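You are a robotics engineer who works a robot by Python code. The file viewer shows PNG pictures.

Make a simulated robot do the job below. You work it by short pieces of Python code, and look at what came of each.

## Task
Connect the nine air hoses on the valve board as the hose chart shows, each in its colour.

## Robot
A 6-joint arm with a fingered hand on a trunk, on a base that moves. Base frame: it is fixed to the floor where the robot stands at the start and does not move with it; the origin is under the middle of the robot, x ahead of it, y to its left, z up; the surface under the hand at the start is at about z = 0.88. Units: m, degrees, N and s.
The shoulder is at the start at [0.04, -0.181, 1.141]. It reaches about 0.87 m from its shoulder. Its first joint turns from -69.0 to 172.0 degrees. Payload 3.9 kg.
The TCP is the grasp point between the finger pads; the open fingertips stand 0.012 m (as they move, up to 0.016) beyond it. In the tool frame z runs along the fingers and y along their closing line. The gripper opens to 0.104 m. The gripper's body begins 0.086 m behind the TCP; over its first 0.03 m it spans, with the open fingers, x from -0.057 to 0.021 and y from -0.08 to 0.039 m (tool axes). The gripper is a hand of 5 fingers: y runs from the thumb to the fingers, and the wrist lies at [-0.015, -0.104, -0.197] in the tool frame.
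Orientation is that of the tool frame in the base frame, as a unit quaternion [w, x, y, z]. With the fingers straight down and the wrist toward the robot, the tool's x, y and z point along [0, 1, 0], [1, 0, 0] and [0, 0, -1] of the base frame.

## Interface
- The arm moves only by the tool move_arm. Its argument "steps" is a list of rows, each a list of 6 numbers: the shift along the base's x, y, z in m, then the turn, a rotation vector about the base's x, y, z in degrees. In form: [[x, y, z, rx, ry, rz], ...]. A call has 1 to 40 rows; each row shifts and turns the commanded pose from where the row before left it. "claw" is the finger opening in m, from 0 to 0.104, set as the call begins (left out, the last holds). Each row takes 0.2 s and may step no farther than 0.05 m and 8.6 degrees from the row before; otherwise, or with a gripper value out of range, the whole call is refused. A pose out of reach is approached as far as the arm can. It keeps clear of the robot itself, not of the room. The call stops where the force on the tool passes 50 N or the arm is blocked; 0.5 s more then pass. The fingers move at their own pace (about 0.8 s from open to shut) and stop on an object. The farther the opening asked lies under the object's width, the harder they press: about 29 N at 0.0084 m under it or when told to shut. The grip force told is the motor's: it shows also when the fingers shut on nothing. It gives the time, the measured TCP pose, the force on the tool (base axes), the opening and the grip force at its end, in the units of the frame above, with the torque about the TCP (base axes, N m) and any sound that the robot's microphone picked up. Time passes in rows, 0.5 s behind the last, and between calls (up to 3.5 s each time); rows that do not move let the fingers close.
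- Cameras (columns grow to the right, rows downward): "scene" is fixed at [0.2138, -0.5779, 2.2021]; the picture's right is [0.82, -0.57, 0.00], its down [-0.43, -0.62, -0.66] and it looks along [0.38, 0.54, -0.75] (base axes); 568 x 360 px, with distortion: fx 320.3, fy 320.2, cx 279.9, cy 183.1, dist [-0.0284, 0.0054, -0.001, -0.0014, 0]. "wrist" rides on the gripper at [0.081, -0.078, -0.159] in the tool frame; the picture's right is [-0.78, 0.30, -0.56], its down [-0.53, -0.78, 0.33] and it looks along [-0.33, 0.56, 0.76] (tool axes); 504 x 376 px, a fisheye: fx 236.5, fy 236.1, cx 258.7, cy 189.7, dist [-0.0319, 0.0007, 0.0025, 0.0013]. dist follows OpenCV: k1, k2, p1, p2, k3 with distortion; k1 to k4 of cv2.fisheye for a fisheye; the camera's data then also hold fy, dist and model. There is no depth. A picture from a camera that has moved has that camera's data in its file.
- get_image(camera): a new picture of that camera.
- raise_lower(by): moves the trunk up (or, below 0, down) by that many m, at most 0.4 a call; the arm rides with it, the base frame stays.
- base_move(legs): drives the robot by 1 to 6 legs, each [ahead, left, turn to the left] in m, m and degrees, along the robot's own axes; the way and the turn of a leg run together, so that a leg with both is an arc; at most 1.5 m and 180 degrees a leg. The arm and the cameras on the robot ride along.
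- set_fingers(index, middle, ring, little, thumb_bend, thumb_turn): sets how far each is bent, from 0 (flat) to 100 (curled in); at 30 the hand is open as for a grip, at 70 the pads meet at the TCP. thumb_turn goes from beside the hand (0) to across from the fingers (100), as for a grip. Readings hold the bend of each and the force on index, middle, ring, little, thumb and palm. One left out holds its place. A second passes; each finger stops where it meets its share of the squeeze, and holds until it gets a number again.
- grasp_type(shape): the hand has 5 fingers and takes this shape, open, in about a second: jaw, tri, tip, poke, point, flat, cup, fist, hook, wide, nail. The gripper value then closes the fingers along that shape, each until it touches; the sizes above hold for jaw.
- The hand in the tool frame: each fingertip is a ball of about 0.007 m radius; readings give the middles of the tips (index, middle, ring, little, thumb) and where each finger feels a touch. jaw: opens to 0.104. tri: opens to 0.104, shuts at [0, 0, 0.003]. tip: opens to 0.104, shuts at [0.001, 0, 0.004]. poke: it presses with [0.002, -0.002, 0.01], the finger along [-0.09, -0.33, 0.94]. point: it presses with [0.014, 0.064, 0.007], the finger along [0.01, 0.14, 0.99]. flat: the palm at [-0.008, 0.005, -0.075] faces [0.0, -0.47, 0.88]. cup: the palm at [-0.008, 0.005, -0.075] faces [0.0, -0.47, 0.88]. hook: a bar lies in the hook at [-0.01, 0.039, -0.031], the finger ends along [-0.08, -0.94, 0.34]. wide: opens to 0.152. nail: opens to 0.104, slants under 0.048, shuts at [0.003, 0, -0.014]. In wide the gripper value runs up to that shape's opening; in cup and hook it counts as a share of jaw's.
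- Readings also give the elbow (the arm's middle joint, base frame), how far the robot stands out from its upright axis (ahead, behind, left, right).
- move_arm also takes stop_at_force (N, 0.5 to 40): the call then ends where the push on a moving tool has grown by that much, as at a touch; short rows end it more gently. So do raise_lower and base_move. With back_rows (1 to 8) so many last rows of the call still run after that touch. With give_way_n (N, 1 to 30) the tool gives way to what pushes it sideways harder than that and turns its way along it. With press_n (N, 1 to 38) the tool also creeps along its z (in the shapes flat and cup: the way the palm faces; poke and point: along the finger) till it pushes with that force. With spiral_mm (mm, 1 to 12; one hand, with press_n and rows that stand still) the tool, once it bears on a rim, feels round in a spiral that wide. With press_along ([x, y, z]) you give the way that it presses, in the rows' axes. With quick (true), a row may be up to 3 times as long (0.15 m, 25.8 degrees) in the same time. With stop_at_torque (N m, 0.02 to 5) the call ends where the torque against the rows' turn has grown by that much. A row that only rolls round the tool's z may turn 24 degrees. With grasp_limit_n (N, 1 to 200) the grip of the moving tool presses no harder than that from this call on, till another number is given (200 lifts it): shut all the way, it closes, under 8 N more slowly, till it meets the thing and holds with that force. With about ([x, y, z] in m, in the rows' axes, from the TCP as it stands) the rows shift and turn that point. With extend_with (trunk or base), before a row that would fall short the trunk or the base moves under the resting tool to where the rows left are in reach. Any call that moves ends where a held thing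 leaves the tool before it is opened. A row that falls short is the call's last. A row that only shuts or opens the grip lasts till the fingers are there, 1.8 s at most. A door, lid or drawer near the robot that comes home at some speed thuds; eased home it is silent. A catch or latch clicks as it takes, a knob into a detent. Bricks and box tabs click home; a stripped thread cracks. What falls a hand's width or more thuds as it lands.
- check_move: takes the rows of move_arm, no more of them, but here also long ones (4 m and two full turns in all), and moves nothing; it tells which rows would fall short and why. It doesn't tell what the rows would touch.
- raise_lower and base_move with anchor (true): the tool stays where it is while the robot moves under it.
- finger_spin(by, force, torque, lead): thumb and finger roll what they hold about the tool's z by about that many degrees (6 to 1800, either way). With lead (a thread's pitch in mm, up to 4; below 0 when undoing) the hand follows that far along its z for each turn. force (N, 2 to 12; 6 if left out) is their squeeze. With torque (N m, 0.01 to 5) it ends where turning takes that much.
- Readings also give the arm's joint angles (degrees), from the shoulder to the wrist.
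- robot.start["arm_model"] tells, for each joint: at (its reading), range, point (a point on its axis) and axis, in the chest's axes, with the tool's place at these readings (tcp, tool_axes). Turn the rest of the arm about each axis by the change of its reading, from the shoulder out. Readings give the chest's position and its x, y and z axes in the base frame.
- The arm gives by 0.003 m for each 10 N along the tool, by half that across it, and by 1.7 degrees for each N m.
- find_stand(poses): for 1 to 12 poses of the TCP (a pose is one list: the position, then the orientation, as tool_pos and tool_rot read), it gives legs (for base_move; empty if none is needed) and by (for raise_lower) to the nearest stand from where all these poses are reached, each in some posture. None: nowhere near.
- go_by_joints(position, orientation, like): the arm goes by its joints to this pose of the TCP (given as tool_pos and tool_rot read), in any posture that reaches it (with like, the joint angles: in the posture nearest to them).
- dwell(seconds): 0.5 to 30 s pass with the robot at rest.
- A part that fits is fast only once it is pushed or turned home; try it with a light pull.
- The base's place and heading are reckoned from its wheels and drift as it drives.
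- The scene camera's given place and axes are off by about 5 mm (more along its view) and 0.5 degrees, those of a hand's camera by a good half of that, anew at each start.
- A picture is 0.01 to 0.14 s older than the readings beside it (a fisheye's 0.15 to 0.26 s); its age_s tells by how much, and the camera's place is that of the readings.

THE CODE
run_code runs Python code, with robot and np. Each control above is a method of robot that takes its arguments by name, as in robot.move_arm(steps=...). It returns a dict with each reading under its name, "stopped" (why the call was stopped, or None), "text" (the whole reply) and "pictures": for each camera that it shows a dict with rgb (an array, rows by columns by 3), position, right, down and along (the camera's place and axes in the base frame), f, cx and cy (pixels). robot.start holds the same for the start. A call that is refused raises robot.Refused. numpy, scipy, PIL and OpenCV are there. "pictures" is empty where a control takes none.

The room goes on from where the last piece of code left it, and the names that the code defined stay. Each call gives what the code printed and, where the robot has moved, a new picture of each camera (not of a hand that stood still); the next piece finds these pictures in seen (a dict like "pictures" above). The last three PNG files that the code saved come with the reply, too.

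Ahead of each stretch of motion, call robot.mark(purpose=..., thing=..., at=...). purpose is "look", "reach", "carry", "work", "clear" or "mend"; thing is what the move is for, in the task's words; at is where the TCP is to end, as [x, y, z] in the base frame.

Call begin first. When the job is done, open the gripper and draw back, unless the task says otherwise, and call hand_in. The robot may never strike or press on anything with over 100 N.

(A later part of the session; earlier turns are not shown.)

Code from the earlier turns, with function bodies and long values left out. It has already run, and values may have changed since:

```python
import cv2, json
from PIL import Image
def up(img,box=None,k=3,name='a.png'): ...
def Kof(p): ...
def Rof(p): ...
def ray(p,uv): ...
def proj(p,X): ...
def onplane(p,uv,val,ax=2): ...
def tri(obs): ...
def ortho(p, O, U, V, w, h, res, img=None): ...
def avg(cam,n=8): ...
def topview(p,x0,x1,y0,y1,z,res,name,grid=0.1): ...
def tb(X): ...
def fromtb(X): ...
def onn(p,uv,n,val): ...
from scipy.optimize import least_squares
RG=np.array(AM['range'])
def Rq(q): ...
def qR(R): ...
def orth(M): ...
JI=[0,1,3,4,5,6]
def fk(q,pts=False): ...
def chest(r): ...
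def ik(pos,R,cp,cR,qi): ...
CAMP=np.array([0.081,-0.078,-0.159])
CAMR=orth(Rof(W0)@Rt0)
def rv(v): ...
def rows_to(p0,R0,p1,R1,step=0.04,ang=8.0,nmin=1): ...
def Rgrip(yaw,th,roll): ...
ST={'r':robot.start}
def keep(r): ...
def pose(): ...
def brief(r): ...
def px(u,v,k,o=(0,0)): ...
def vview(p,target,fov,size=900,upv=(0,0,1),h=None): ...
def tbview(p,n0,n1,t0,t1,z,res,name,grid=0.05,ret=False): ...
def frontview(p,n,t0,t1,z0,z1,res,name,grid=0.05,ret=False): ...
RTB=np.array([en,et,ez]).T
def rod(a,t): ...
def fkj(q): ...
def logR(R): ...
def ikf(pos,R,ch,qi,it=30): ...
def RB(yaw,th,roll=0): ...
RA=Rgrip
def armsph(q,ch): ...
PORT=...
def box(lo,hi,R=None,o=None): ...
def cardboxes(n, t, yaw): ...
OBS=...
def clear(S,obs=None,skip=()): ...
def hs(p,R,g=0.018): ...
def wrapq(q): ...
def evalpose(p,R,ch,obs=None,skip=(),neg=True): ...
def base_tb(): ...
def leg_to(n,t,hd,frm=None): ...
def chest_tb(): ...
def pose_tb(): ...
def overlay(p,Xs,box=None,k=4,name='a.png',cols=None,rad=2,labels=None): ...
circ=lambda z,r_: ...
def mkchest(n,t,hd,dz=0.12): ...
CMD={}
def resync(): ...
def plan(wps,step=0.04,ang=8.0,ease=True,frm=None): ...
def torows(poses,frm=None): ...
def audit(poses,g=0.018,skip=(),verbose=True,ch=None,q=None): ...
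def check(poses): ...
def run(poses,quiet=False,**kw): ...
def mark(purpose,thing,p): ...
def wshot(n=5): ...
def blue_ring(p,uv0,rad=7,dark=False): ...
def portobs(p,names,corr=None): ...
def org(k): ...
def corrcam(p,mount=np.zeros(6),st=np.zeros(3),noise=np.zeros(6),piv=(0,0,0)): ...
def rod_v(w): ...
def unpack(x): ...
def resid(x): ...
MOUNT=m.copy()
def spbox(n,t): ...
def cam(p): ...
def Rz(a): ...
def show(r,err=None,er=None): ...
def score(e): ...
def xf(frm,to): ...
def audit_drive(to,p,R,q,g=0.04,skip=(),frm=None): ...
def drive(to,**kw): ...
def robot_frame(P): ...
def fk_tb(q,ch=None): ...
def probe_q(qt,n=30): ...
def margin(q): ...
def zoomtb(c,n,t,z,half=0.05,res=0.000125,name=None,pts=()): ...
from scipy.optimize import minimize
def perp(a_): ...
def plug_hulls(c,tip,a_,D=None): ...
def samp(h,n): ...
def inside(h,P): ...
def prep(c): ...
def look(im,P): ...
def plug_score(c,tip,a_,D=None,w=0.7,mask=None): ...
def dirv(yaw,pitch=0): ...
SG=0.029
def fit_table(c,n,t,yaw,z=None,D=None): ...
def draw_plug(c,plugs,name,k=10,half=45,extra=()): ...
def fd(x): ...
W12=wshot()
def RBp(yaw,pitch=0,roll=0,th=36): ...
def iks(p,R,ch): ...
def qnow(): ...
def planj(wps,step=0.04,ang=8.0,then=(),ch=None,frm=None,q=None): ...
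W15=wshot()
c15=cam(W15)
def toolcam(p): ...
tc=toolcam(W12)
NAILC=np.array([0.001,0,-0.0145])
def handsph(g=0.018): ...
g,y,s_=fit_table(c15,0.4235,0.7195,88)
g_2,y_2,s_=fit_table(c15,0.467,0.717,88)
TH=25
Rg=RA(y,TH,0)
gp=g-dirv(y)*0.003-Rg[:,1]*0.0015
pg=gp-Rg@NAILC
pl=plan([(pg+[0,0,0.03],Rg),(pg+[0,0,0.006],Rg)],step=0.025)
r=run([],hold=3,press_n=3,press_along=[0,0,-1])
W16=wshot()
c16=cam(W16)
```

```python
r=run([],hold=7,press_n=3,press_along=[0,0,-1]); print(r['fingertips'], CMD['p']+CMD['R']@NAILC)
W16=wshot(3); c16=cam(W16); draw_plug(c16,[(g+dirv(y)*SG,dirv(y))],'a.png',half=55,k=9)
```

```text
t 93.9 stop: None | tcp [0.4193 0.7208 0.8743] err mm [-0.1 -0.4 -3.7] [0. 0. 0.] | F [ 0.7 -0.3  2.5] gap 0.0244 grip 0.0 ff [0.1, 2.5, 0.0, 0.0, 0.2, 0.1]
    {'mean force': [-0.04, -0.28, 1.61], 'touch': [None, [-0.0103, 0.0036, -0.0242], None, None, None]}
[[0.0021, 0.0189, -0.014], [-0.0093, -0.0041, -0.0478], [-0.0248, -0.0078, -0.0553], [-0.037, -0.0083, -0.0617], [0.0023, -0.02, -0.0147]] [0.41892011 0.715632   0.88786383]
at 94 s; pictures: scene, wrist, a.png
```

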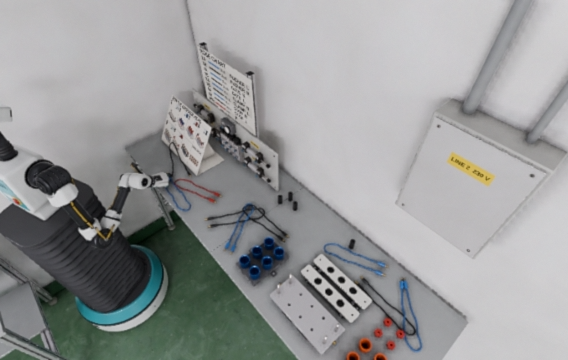

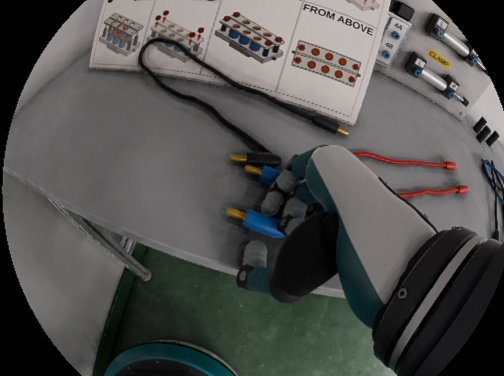

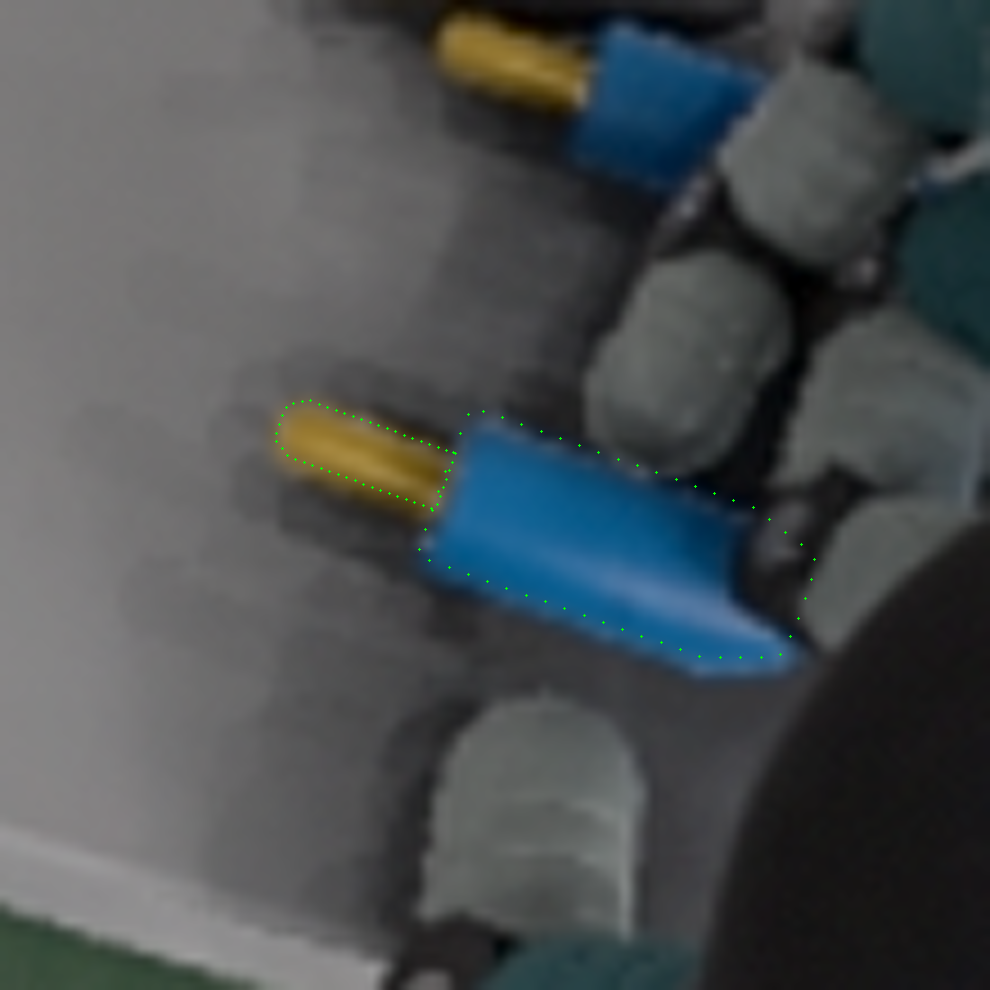

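```python
TH=19; Rg=RA(y,TH,0); gpn=CMD['p']+CMD['R']@NAILC-dirv(y)*0.002+[0.001,0,0.0008]
r=run(plan([(gpn-Rg@NAILC,Rg)],ang=4,ease=False))
r=run([],hold=7,press_n=3,press_along=[0,0,-1]); print(r['fingertips'], CMD['p']+CMD['R']@NAILC)
W16=wshot(3); c16=cam(W16); draw_plug(c16,[(g+dirv(y)*SG,dirv(y))],'a.png',half=55,k=9)
```

```text
t 94.8 stop: None | tcp [0.4205 0.7184 0.8743] err mm [ 0.4  1.  -0.3] [-0.1  0.3 -0.1] | F [ 0.2 -0.3  0. ] gap 0.0245 grip 0.1 ff [0.0, 0.6, 0.0, 0.1, 0.5, 0.0]
    {'touch': [None, [-0.0085, 0.0046, -0.0221], None, None, [-0.0015, -0.0219, -0.0071]]}
t 96.4 stop: None | tcp [0.4208 0.7187 0.8744] err mm [ 0.6  1.  -0.1] [0.  0.1 0. ] | F [-0.7 -0.1  3.8] gap 0.0251 grip 0.0 ff [1.1, 0.0, 0.0, 0.0, 2.8, 0.1]
    {'mean force': [-0.49, -0.59, 2.88], 'touch': [[-0.0022, 0.0155, -0.0066], None, None, None, [-0.0013, -0.023, -0.0073]]}
[[0.0018, 0.0202, -0.0148], [-0.0078, -0.0032, -0.0468], [-0.0248, -0.0078, -0.0553], [-0.037, -0.0083, -0.0617], [0.0023, -0.02, -0.0147]] [0.42058771 0.71489863 0.88843672]
at 96 s; pictures: scene, wrist, a.png
```

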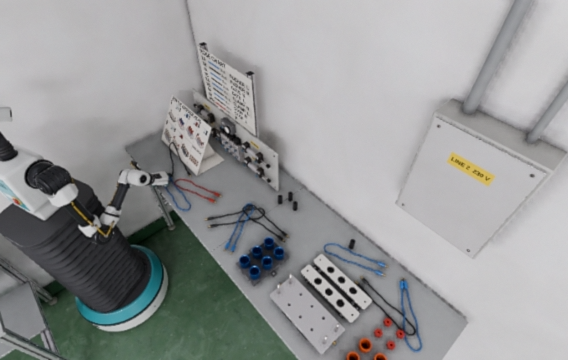

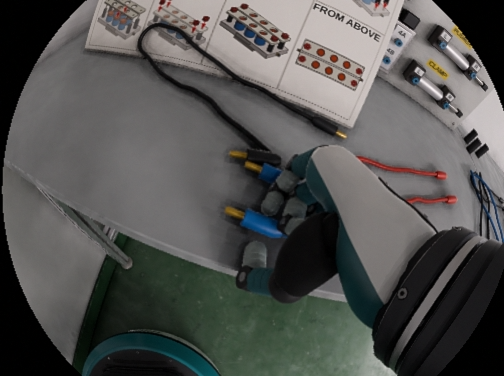

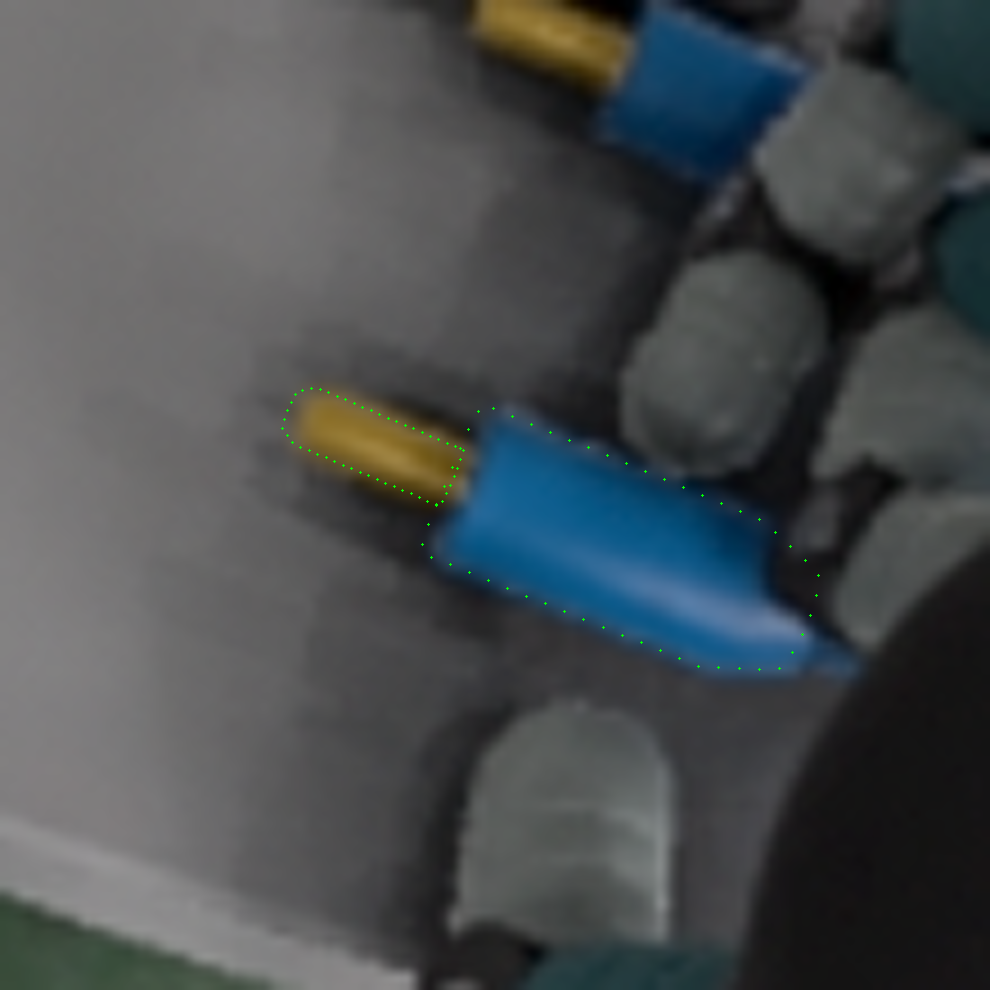

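```python
r=run([],hold=4,claw=0.0,grasp_limit_n=8,press_n=3,press_along=[0,0,-1]); print(r['fingertips'],r['bend'], CMD['p']+CMD['R']@NAILC)
W17=wshot(1); up(W17['rgb'],(205,175,315,285),9,'a.png')
```

```text
t 97.8 stop: None | tcp [0.4205 0.7189 0.8747] err mm [-0.3  0.2  0.3] [0. 0. 0.] | F [1.  0.1 1.7] gap 0.0092 grip 6.4 ff [8.1, 0.1, 0.1, 0.0, 5.9, 0.0]
    {'mean force': [-0.13, 0.11, 2.37], 'touch': [[0.0022, 0.0071, -0.0132], None, None, None, [0.0031, -0.0076, -0.0148]]}
[[0.0038, 0.0099, -0.0142], [-0.0074, -0.0033, -0.0496], [-0.0254, -0.0069, -0.0585], [-0.036, -0.0079, -0.065], [0.0025, -0.0136, -0.0159]] [75.0, 95.0, 97.0, 98.0, 50.0, 100.0] [0.42031147 0.71513034 0.88873672]
at 98 s; pictures: scene, wrist, a.png
```

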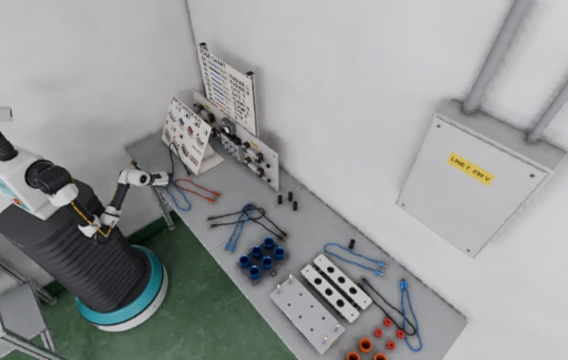

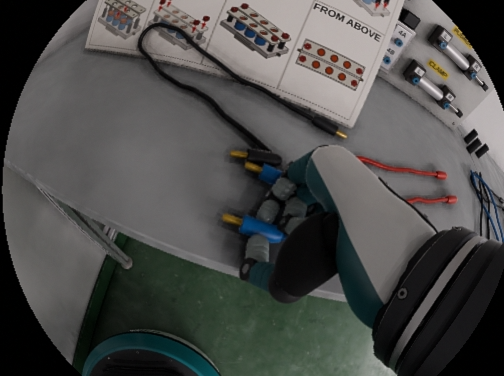

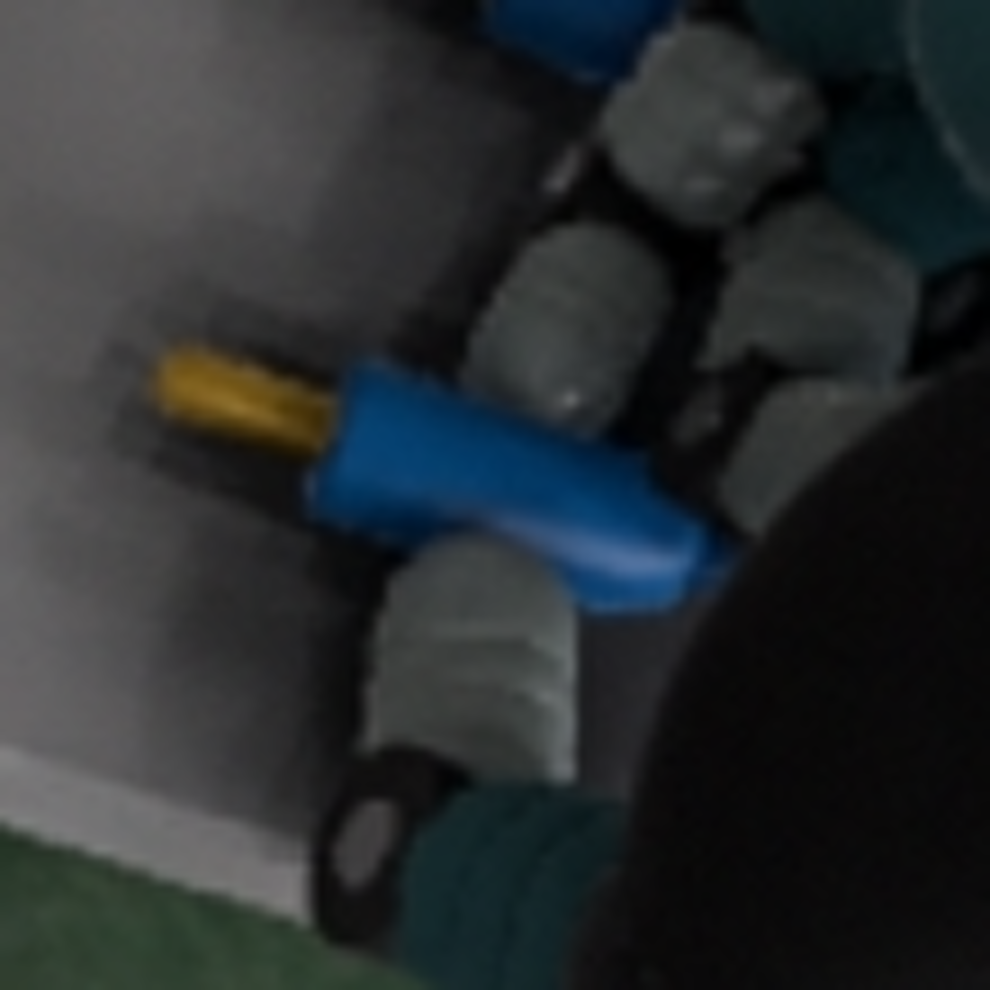

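```python
def aA(th): t_=np.radians(th); return np.array([np.cos(t_),0,np.sin(t_)])
def tooldir(th,psi): t_,p_=np.radians([th,psi]); return np.array([np.cos(t_)*np.cos(p_),np.sin(p_),np.sin(t_)*np.cos(p_)])
def tcam(W):
    q=toolcam(W)   # camera in the tool frame, wrapped so that fromtb() leaves points unchanged
    q['position']=RTB@q['position']
    for k in ('right','down','along'): q[k]=RTB@q[k]
    return q
def fit_hand(W,th0,pc,s0=0.033,psi0=0,sig=0.0007,thsig=6):
    """pose of the held plug in the tool frame; pc: pinch centre from the touch readings"""
    c=tcam(W)
    def mk(x):
        a_=tooldir(th0+x[0]*3,psi0+x[1]*3); u=np.cross(a_,[0,1,0]);u/=np.linalg.norm(u); v=np.cross(u,a_)
        return np.array(pc)+u*x[2]*1e-3+v*x[3]*1e-3+a_*(s0+x[4]*1e-3),a_
    f=lambda x,w:-plug_score(c,*mk(x),None,w)+25*((x[2]*1e-3/sig)**2+(x[3]*1e-3/sig)**2+(x[0]*3/thsig)**2)
    best=None
    for x0 in (np.zeros(5),np.array([0,2,0,0,0.]),np.array([0,-2,0,0,0.]),np.array([0,0,0,0,3.]),np.array([0,0,0,0,-3.])):
        x=x0
        for w in (1.6,0.7):
            s_=minimize(f,x,args=(w,),method='Nelder-Mead',options=dict(initial_simplex=x+np.vstack([np.zeros(5),np.eye(5)*w]),xatol=0.05,fatol=1)); x=s_.x
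        if best is None or s_.fun<best.fun: best=s_
    x=best.x; tip,a_=mk(x)
    print('in hand: th %.1f psi %.1f off %.1f %.1f s %.1f'%(th0+x[0]*3,psi0+x[1]*3,x[2],x[3],s0*1e3+x[4]),'tip',(tip*1e3).round(1),'score',round(-best.fun))
    return tip,a_,c
def pinch(r=None):
    t_=(r or ST['r'])['touch']; return (np.array(t_[0])+np.array(t_[4]))/2
mark('carry','blue hose plug to CLAMP R',np.array(PORT['CLAMP R'])-[0.012,0,0])
r=run(plan([(CMD['p']+[0,0,0.04],CMD['R'])],step=0.01),hold=1); print(r['fingertips'],r['bend'])
W18=wshot(1); tip,a_,c=fit_hand(W18,TH,pinch()); draw_plug(c,[(tip,a_)],'a.png',half=55,k=9)
```

```text
t 99.2 stop: None | tcp [0.4192 0.7195 0.9106] err mm [-1.3  0.7 -4.1] [-0.  -0.   0.1] | F [-0.1  0.   0.2] gap 0.0076 grip 3.4 ff [4.0, 0.1, 0.0, 0.0, 4.0, 0.1]
    {'touch': [[0.0042, 0.0048, -0.0146], None, None, None, [0.0034, -0.0085, -0.0137]]}
[[0.0039, 0.0103, -0.0121], [-0.0082, -0.0028, -0.0552], [-0.0252, -0.005, -0.0626], [-0.0363, -0.0076, -0.0672], [0.0034, -0.014, -0.0152]] [74.0, 98.0, 100.0, 100.0, 50.0, 100.0]
in hand: th 18.1 psi -3.0 off 0.5 -0.2 s 30.6 tip [32.6 -3.6 -4.2] score 7356
at 99 s; pictures: scene, wrist, a.png
```

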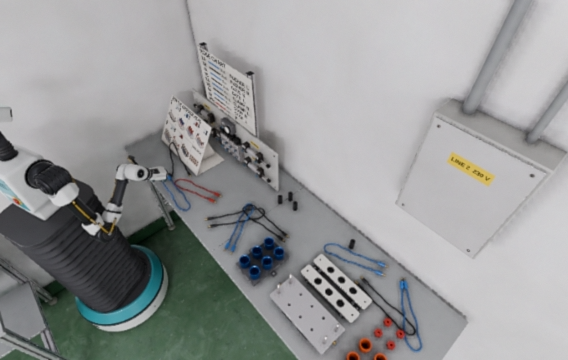

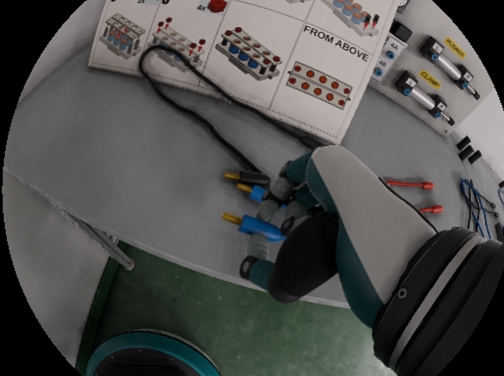

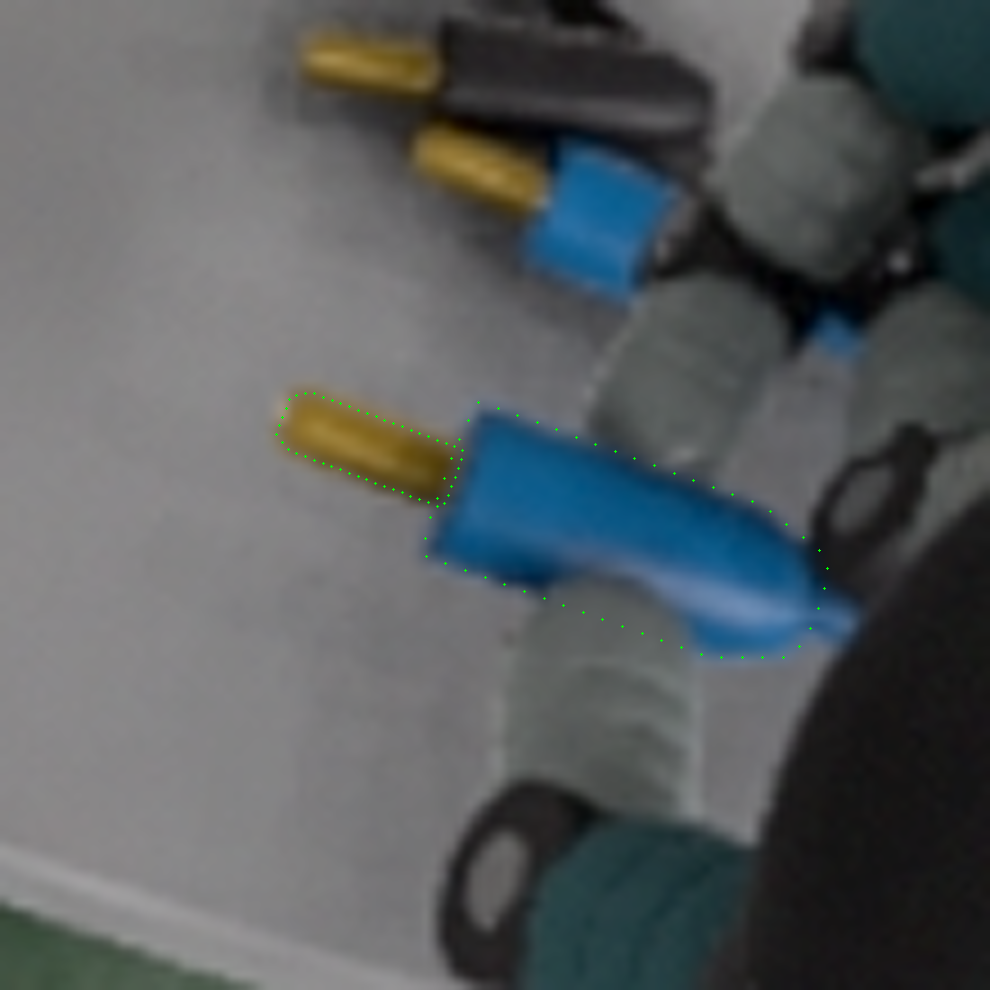

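```python
r=run([],hold=4,claw=0.0,grasp_limit_n=15); print(r['fingertips'],r['bend'])
W19=wshot(1); tip,a_,c=fit_hand(W19,TH,pinch()); draw_plug(c,[(tip,a_)],'a.png',half=55,k=9)
```

```text
t 100.0 stop: None | tcp [0.4192 0.7194 0.9102] err mm [-0.9  0.4 -3.3] [-0.1  0.1  0.1] | F [ 0.6 -0.1 -0.5] gap 0.0069 grip 6.5 ff [6.5, 0.0, 0.0, 0.0, 6.4, 0.0]
    {'mean force': [0.04, 0.1, -0.19], 'touch': [[0.0031, 0.0046, -0.0133], None, None, None, [0.0036, -0.0087, -0.0143]]}
[[0.0031, 0.0103, -0.0127], [-0.0081, -0.0012, -0.0574], [-0.0257, -0.0042, -0.0648], [-0.0375, -0.0056, -0.0699], [0.0018, -0.0143, -0.0146]] [74.0, 100.0, 100.0, 100.0, 50.0, 100.0]
in hand: th 22.8 psi -0.7 off 0.3 -0.1 s 30.6 tip [31.4 -2.6 -1.6] score 7331
at 100 s; pictures: scene, wrist, a.png
```

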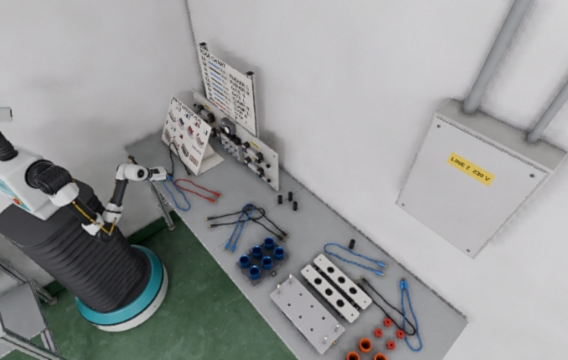

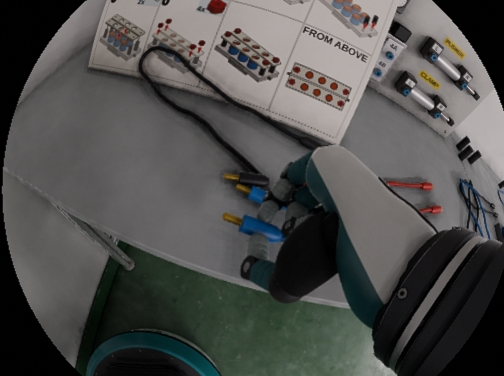

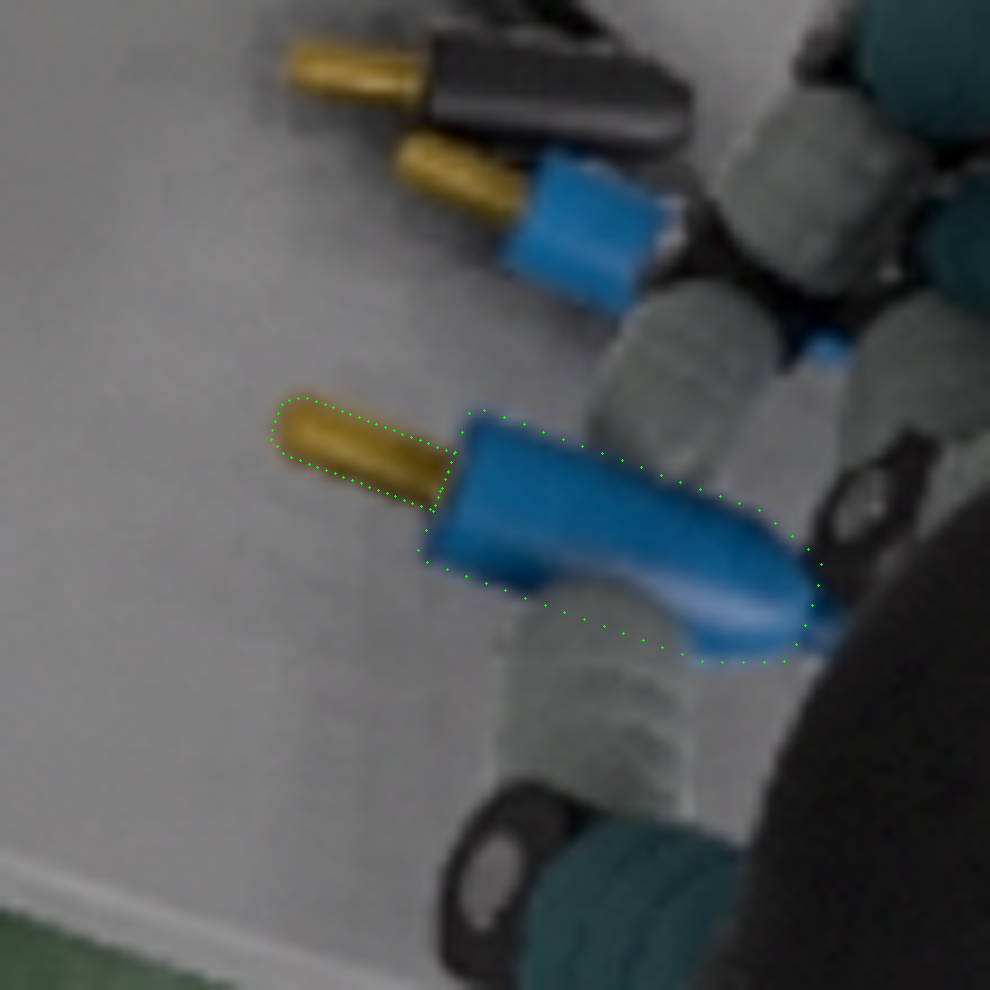

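```python
out=[W19['rgb']]
for i in range(2):
    r=keep(robot.dwell(seconds=4)); print(r['time_s'],r['finger_gap'],r['grip_force'],r['finger forces'],r['touch'],r['fingertips'][0],r['fingertips'][4])
    Wx=wshot(2); out.append(Wx['rgb']); tip,a_,c=fit_hand(Wx,TH,pinch())
    print(proj(c,fromtb([tip,tip-a_*0.04])).round(2).tolist())
tip_,a__,c=fit_hand(W19,TH,pinch()); print(proj(c,fromtb([tip_,tip_-a__*0.04])).round(2).tolist())
Image.fromarray(np.hstack([cv2.resize((255*(i[195:265,215:290]/255.)**0.7).astype(np.uint8),None,fx=7,fy=7,interpolation=cv2.INTER_CUBIC) for i in out])).save('a.png')
```

```text
104.0 0.0069 6.8 [6.5, 0.1, 0.0, 0.1, 6.4, 0.0] [[0.0021, 0.0053, -0.0134], None, None, None, [0.0032, -0.0081, -0.014]] [0.0031, 0.0103, -0.0127] [0.0018, -0.0143, -0.0146]
in hand: th 17.8 psi -3.4 off 0.6 -0.5 s 30.9 tip [31.8 -3.7 -3.7] score 7401
[[222.66, 215.57], [271.73, 233.35]]
108.0 0.0069 6.7 [6.5, 0.1, 0.0, 0.1, 6.4, 0.1] [[0.0028, 0.0048, -0.0146], None, None, None, [0.0028, -0.0073, -0.0133]] [0.0031, 0.0103, -0.0127] [0.0018, -0.0143, -0.0146]
in hand: th 16.0 psi -4.4 off 0.4 -0.8 s 31.2 tip [32.5 -4.4 -5. ] score 7471
[[222.32, 215.46], [271.44, 233.11]]
in hand: th 16.4 psi -3.7 off 0.8 -0.6 s 31.0 tip [32.2 -3.9 -4.4] score 7385
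[[222.53, 215.2], [271.45, 233.2]]
at 108 s; pictures: scene, wrist, a.png
```

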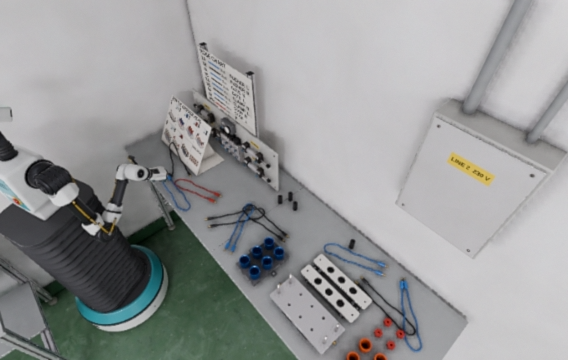

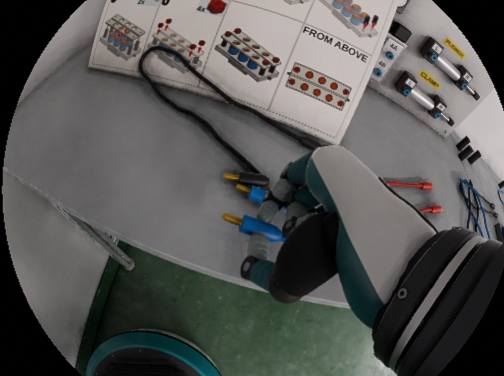

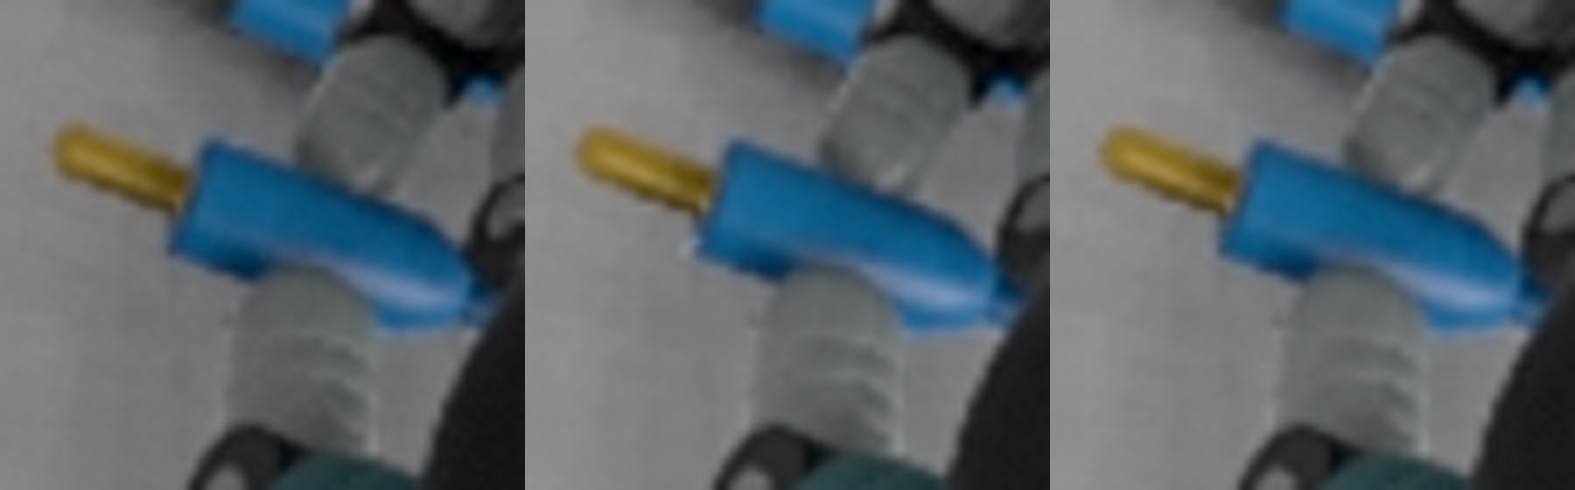

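```python
def RAp(yaw,pitch=0,roll=0,th=19): return rv([0,0,yaw])@rv([0,-pitch,0])@RA(0,th,roll)
resync()
STI=(0.085,0.74,18)
for top in (((0.50,0.52,1.48),RAp(60,55,30)),((0.50,0.52,1.48),RAp(50,60,45)),((0.50,0.52,1.48),RAp(70,55,45))):
    pl=plan([((0.44,0.66,1.06),RAp(86,15,5)),((0.47,0.56,1.30),RAp(80,40,25)),top],step=0.04); a_=audit(pl,0.014); print(check(pl))
    audit_drive(STI,*top,a_['q'],g=0.014); print(xf(base_tb(),STI)(*top)[0])
```

```text
rows 17 ikerr 0.116 jump 34 margin (5, 3, [-7, 69, 139, 59, -62, 75]) arm (0.183, 'table', 5, 0) hand (0.057, 'table', 0, 0) end [25, 117, 78, 155, -62, 57]
["would fall short: row 3, 4, 5, 6, 7, 8, 9, 10, 11, 12, 13, 14, 15, 16, 17 (row 3: the arm can't take that pose from this posture; short by 0.007 m and 1.0 degrees; another posture of the arm reaches the last pose; with extend_with the robot looks for a place from which the rows are in reach)"]
drive [ 0.126 -0.102 -5.4  ] arm (0.356, 'chart', 6, np.float64(1.0)) hand (0.199, 'chart', 2, np.float64(1.0)) max n 0.085
[0.62558637 0.41668523 1.48      ]
rows 17 ikerr 0.116 jump 34 margin (3, 16, [25, 114, 76, 161, -64, 58]) arm (0.183, 'table', 5, 0) hand (0.057, 'table', 0, 0) end [25, 114, 76, 161, -64, 58]
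["would fall short: row 3, 4, 5, 6, 7, 8, 9, 10, 11, 12, 13, 14, 15, 16, 17 (row 3: the arm can't take that pose from this posture; short by 0.007 m and 1.0 degrees; another posture of the arm reaches the last pose; with extend_with the robot looks for a place from which the rows are in reach)"]
drive [ 0.126 -0.102 -5.4  ] arm (0.35, 'chart', 6, np.float64(1.0)) hand (0.196, 'chart', 2, np.float64(1.0)) max n 0.085
[0.62558637 0.41668523 1.48      ]
rows 17 ikerr 0.116 jump 34 margin (-8, 16, [100, 56, 53, 91, -123, 72]) arm (0.183, 'table', 5, 0) hand (0.057, 'table', 0, 0) end [100, 56, 53, 91, -123, 72]
["would fall short: row 3, 4, 5, 6, 7, 8, 9, 10, 11, 12, 13, 14, 15, 16, 17 (row 3: the arm can't take that pose from this posture; short by 0.007 m and 1.0 degrees; another posture of the arm reaches the last pose; with extend_with the robot looks for a place from which the rows are in reach)"]
drive [ 0.126 -0.102 -5.4  ] arm (0.293, 'chart', 6, np.float64(0.93)) hand (0.181, 'chart', 2, np.float64(1.0)) max n 0.085
[0.62558637 0.41668523 1.48      ]
at 108 s; pictures: scene, wrist
```

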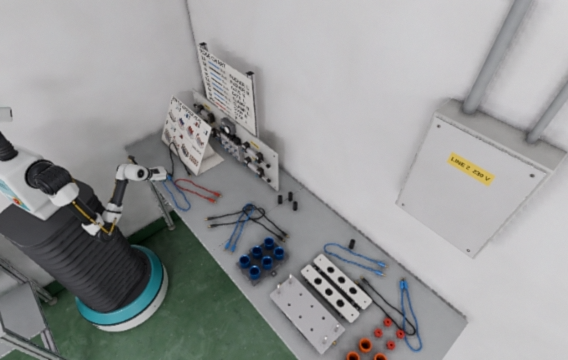

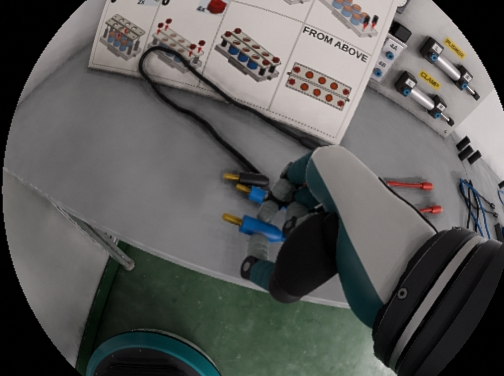

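```python
def optpath(specs,a_tool,pt_tool,ch=None,q=None,g=0.014,skip=(),wsm=0.02,end=None):
    """specs: list of (position, direction, direction weight[, position weight]); returns poses at the waypoints"""
    ch=ch or chest_tb(); q=qnow() if q is None else np.array(q,float)
    if ch is not None and q is None: pass
    K=len(specs)
    def Q(x): Z=np.zeros((K,7)); Z[:,JI]=x.reshape(K,6); return Z
    def f(x):
        Z=Q(x); r_=[]; prev=q
        for k,sp in enumerate(specs):
            p,R,P=fk_tb(Z[k],ch)
            r_+=list((p+R@pt_tool-sp[0])*(sp[3] if len(sp)>3 else 100)); r_+=list((R@a_tool-sp[1])*sp[2])
            r_+=list((Z[k]-prev)[JI]*wsm); prev=Z[k]
            r_+=list(np.maximum(0,16-np.minimum(Z[k][JI]-RG[JI,0],RG[JI,1]-Z[k][JI]))*0.15)
            r_.append(max(0,14-(Z[k][1]-np.interp(Z[k][0],[0,10,17,28,39,50],[-1,-7,-11,-13,-17,-22])))*0.15)
            r_.append(max(0,30-Z[k][3])*0.1); r_.append(max(0,Z[k][5]+25)*0.1)
            w=ch[1].T@(P[4]-ch[0]); r_.append(max(0,0.22-np.hypot(w[0]-0.038,w[2]))*30)
            r_.append(max(0,0.04-clear(armsph(Z[k],ch),skip=skip)[0])*60); r_.append(max(0,0.02-clear(hs(p,R,g),skip=skip+('table',))[0])*60)
        if end is not None: r_+=list((np.array(end)-prev)[JI]*wsm)
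        return np.array(r_)
    x0=[];qq=q.copy()
    for sp in specs:
        def f1(x):
            z=np.zeros(7);z[JI]=x;p,R,_=fk_tb(z,ch); return np.r_[(p+R@pt_tool-sp[0])*100,(R@a_tool-sp[1])*sp[2],(z-qq)[JI]*wsm,np.maximum(0,16-np.minimum(z[JI]-RG[JI,0],RG[JI,1]-z[JI]))*0.15]
        z=np.zeros(7); z[JI]=least_squares(f1,qq[JI],x_scale=10,max_nfev=30).x; qq=z; x0.append(z[JI])
    s_=least_squares(f,np.array(x0).ravel(),x_scale=10,diff_step=None,max_nfev=25); Z=Q(s_.x); out=[]
    for z,sp in zip(Z,specs):
        p,R,_=fk_tb(z,ch); a_=R@a_tool
        print('  wp',(p+R@pt_tool).round(3),'yaw %.0f pitch %.0f'%(np.degrees(np.arctan2(a_[1],a_[0])),np.degrees(np.arcsin(a_[2]))),'y-axis',R[:,1].round(2),z[JI].round(0).astype(int).tolist())
        out.append((p,R))
    return out,Z
def clear(S,obs=None,skip=()):
    best=(9,None,None)
    for k,(c,h,R) in (obs or OBS).items():
        if k in skip: continue
        d=np.abs((S[:,:3]-c)@R)-h; dd=np.sqrt((np.maximum(d,0)**2).sum(1))+np.minimum(d.max(1),0)-S[:,3]
        i=dd.argmin()
        if dd[i]<best[0]: best=(float(dd[i]),k,int(i))
    return best
_audit=audit
def rnd(x): return tuple(round(v,3) if isinstance(v,float) else v for v in x)
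def audit(poses,g=0.018,skip=(),verbose=True,ch=None,q=None):
    ch=ch or chest_tb(); q=qnow() if q is None else q
    wm=(99,);wa=(9,);wh=(9,);we=0;jump=0
    for i,(p,R) in enumerate(poses):
        q1,e=ikf(p,R,ch,q); jump=max(jump,np.abs(q1-q).max()); q=q1; we=max(we,e); m=margin(q)
        if m<wm[0]: wm=(round(m),i,q[JI].round(0).astype(int).tolist())
        a_=clear(armsph(q,ch),skip=skip); h_=clear(hs(p,R,g),skip=skip)
        if a_[0]<wa[0]: wa=a_+(i,)
        if h_[0]<wh[0]: wh=h_+(i,)
    if verbose: print('rows',len(poses),'ikerr %.3f jump %d'%(we,jump),'margin',wm,'arm',rnd(wa),'hand',rnd(wh),'end',q[JI].round(0).astype(int).tolist())
    return dict(e=we,m=wm[0],a=wa[0],h=wh[0],jump=jump,q=q)
PC=np.array([0.003,-0.0015,-0.014]); AT=aA(18)
wps,Z=optpath([((0.45,0.68,1.06),dirv(86,15),6),((0.49,0.60,1.28),dirv(75,40),3),((0.52,0.56,1.48),dirv(60,60),3)],AT,PC)
pl=plan(wps,step=0.04); a_=audit(pl,0.014); print(check(pl)); audit_drive(STI,*wps[-1],a_['q'],g=0.014); print(xf(base_tb(),STI)(*wps[-1])[0])
```

```text
wp [0.451 0.681 1.06 ] yaw 87 pitch 13 y-axis [ 0.87  0.07 -0.5 ] [18, 56, 118, 77, -94, 67]
  wp [0.491 0.6   1.28 ] yaw 75 pitch 31 y-axis [ 0.87  0.08 -0.49] [42, 76, 99, 109, -92, 72]
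  wp [0.52 0.56 1.48] yaw 63 pitch 62 y-axis [ 0.98 -0.04 -0.21] [62, 76, 93, 103, -77, 85]
rows 17 ikerr 0.000 jump 18 margin (14, 0, [-1, 21, 130, 17, -88, 47]) arm (0.179, 'table', 5, 0) hand (0.053, 'table', 0, 0) end [62, 76, 93, 103, -77, 85]
['every row is in reach']
drive [ 0.126 -0.102 -5.4  ] arm (0.30243371861354207, 'chart', 6, np.float64(1.0)) hand (0.1683505289979727, 'chart', 2, np.float64(1.0)) max n 0.085
[0.65137981 0.46785355 1.47471215]
at 108 s; pictures: scene, wrist
```

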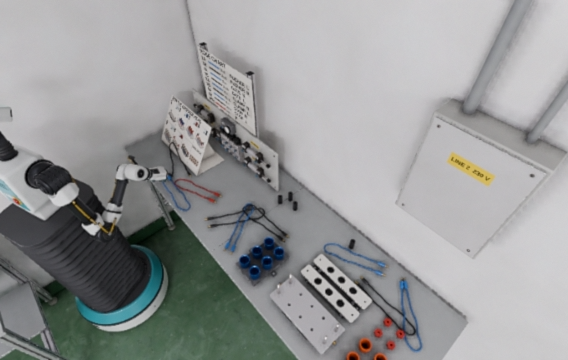

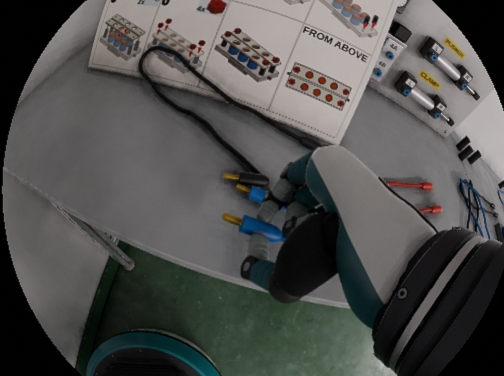

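```python
def held(r): return r.get('touch') and r['touch'][0] is not None and r['touch'][4] is not None and r['finger forces'][0]>1.5
r=run(pl)
W20=wshot(1); tip,a_,c=fit_hand(W20,18,pinch()); draw_plug(c,[(tip,a_)],'a.png',half=55,k=7)
S10=avg('scene',1); up(S10['rgb'],(90,60,260,240),5,'b.png')
if held(r) and not r['stopped']:
    r=drive(STI)
```

```text
t 111.9 stop: None | tcp [0.5226 0.5735 1.4753] err mm [1.7 0.1 0.6] [-0.1 -0.  -0.1] | F [-0.2 -1.   0.4] gap 0.0062 grip 14.5 ff [11.4, 0.0, 0.0, 0.0, 11.4, 0.0]
    {'touch': [[0.0032, 0.0059, -0.0143], None, None, None, [0.003, -0.008, -0.0149]]}
in hand: th 16.0 psi -3.7 off 0.7 -0.8 s 31.2 tip [32.8 -3.8 -5.4] score 6816
t 116.9 stop: None | tcp [0.6508 0.4676 1.4742] err mm None None | F [ 0.2 -0.5 -0.3] gap 0.0069 grip 6.8 ff [7.5, 0.0, 0.0, 0.1, 7.3, 0.0]
    {'touch': [[0.0028, 0.0054, -0.014], None, None, None, [0.003, -0.008, -0.0151]]}
base [ 0.0825  0.7437 17.7   ]
at 117 s; pictures: scene, wrist, a.png, b.png
```

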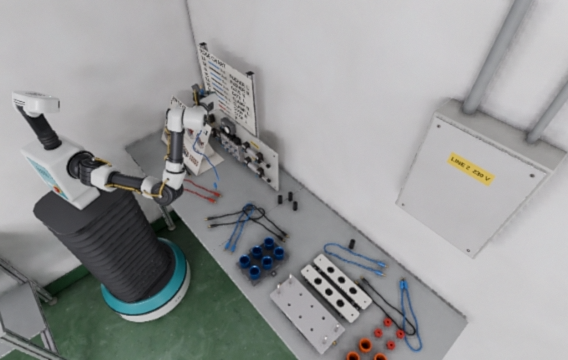

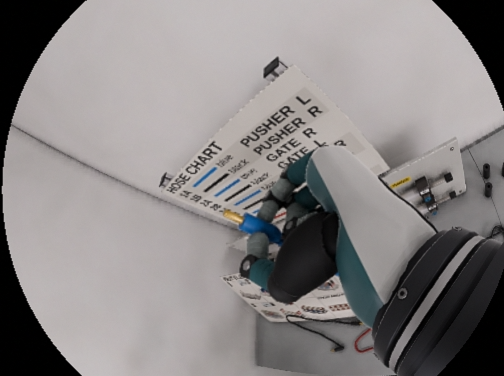

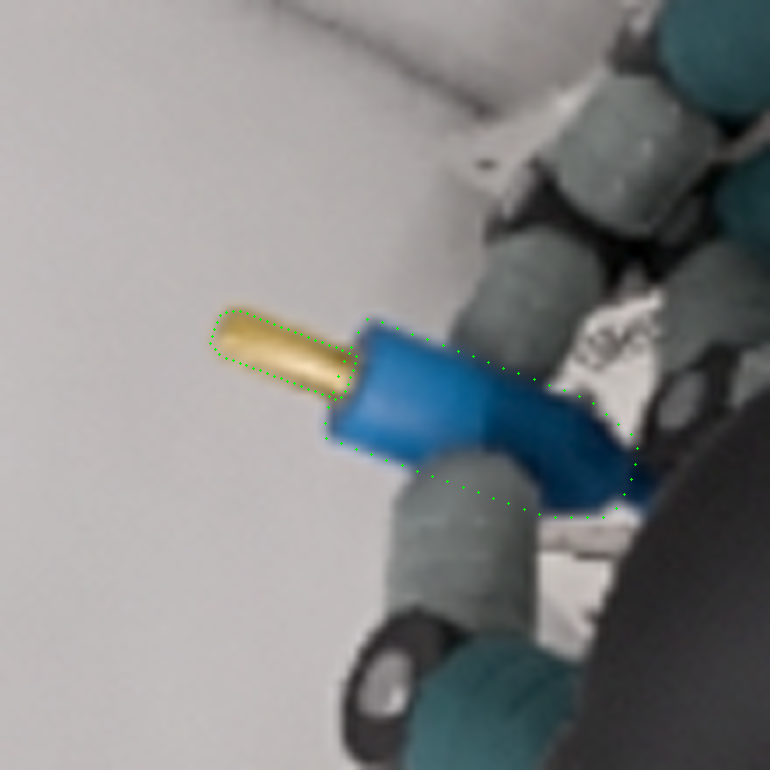

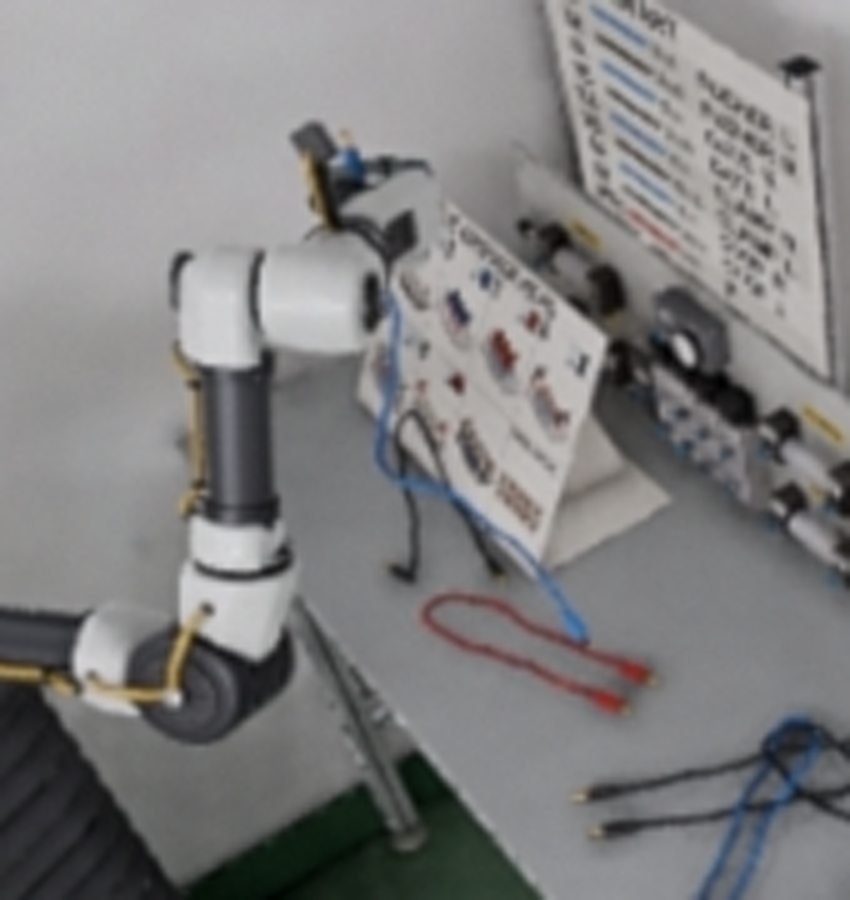

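```python
def Rins(a_tool,roll,target=(1,0,0)):
    """tool orientation with the plug along +n; roll 0 = hand from above"""
    a_=np.array(a_tool)/np.linalg.norm(a_tool); zt=np.array([0,0,1.]); d=zt-a_*(a_@zt); d/=np.linalg.norm(d)
    Mt=np.array([a_,d,np.cross(a_,d)]).T
    A_=np.array(target,float); D_=rv(A_*roll)@np.array([0,0,-1.]); D_-=A_*(A_@D_); D_/=np.linalg.norm(D_)
    return np.array([A_,D_,np.cross(A_,D_)]).T@Mt.T
def inspose(port,tip,a_tool,roll,back):
    R=Rins(a_tool,roll); return np.array(port)-[back,0,0]-R@tip,R
MOUTH=0.0025
tip,a_h=np.array([0.0322,-0.0033,-0.0042]),tooldir(18,-3)
ch=chest_tb()
for ro in (0,15,30,45,60):
    p,R=inspose(PORT['CLAMP R'],tip,a_h,ro,MOUTH-0.015); e=evalpose(p,R,ch)
    print(ro,score(e),e and e[0][JI].round(0),rnd(clear(hs(p,R,0.03))),'cam',(p+R@CAMP).round(3))
pre=inspose(PORT['CLAMP R'],tip,a_h,30,MOUTH+0.03)
qe=evalpose(*pre,ch)[0]
wps,Z=optpath([((0.70,0.43,1.38),dirv(40,55),2),((0.715,0.40,1.15),dirv(15,25),4)],AT,PC,end=qe)
pl=plan(wps+[pre],step=0.035); a_=audit(pl,0.014); print(check(pl))
S10=avg('scene',3); up(S10['rgb'],(140,80,300,240),6,'a.png')
```

```text
0 25 [ 47.  24.  46. -21. -82. 102.] (0.002, 'cylR', 20) cam [0.83  0.437 1.103]
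15 27 [ 49.  29.  47.  -3. -85.  99.] (0.004, 'board', 20) cam [0.83  0.392 1.116]
30 23 [ 52.  33.  44.  14. -85.  97.] (0.004, 'board', 20) cam [0.83  0.346 1.117]
45 -15 [ 75.  36.   5.  20. -72.  84.] (0.004, 'board', 20) cam [0.83  0.3   1.106]
60 -99 None (0.004, 'board', 20) cam [0.83  0.259 1.084]
  wp [0.7  0.43 1.38] yaw 38 pitch 46 y-axis [ 0.83 -0.38 -0.4 ] [52, 74, 95, 88, -82, 93]
  wp [0.717 0.4   1.15 ] yaw 19 pitch 14 y-axis [ 0.4  -0.67 -0.63] [31, 67, 95, 70, -93, 105]
rows 18 ikerr 0.000 jump 7 margin (17, 14, [30, 49, 84, 41, -98, 107]) arm (0.103, 'cylR', 7, 17) hand (0.032, 'cylR', 20, 17) end [36, 39, 67, 24, -94, 104]
['every row is in reach']
at 122 s; pictures: scene, wrist, a.png
```

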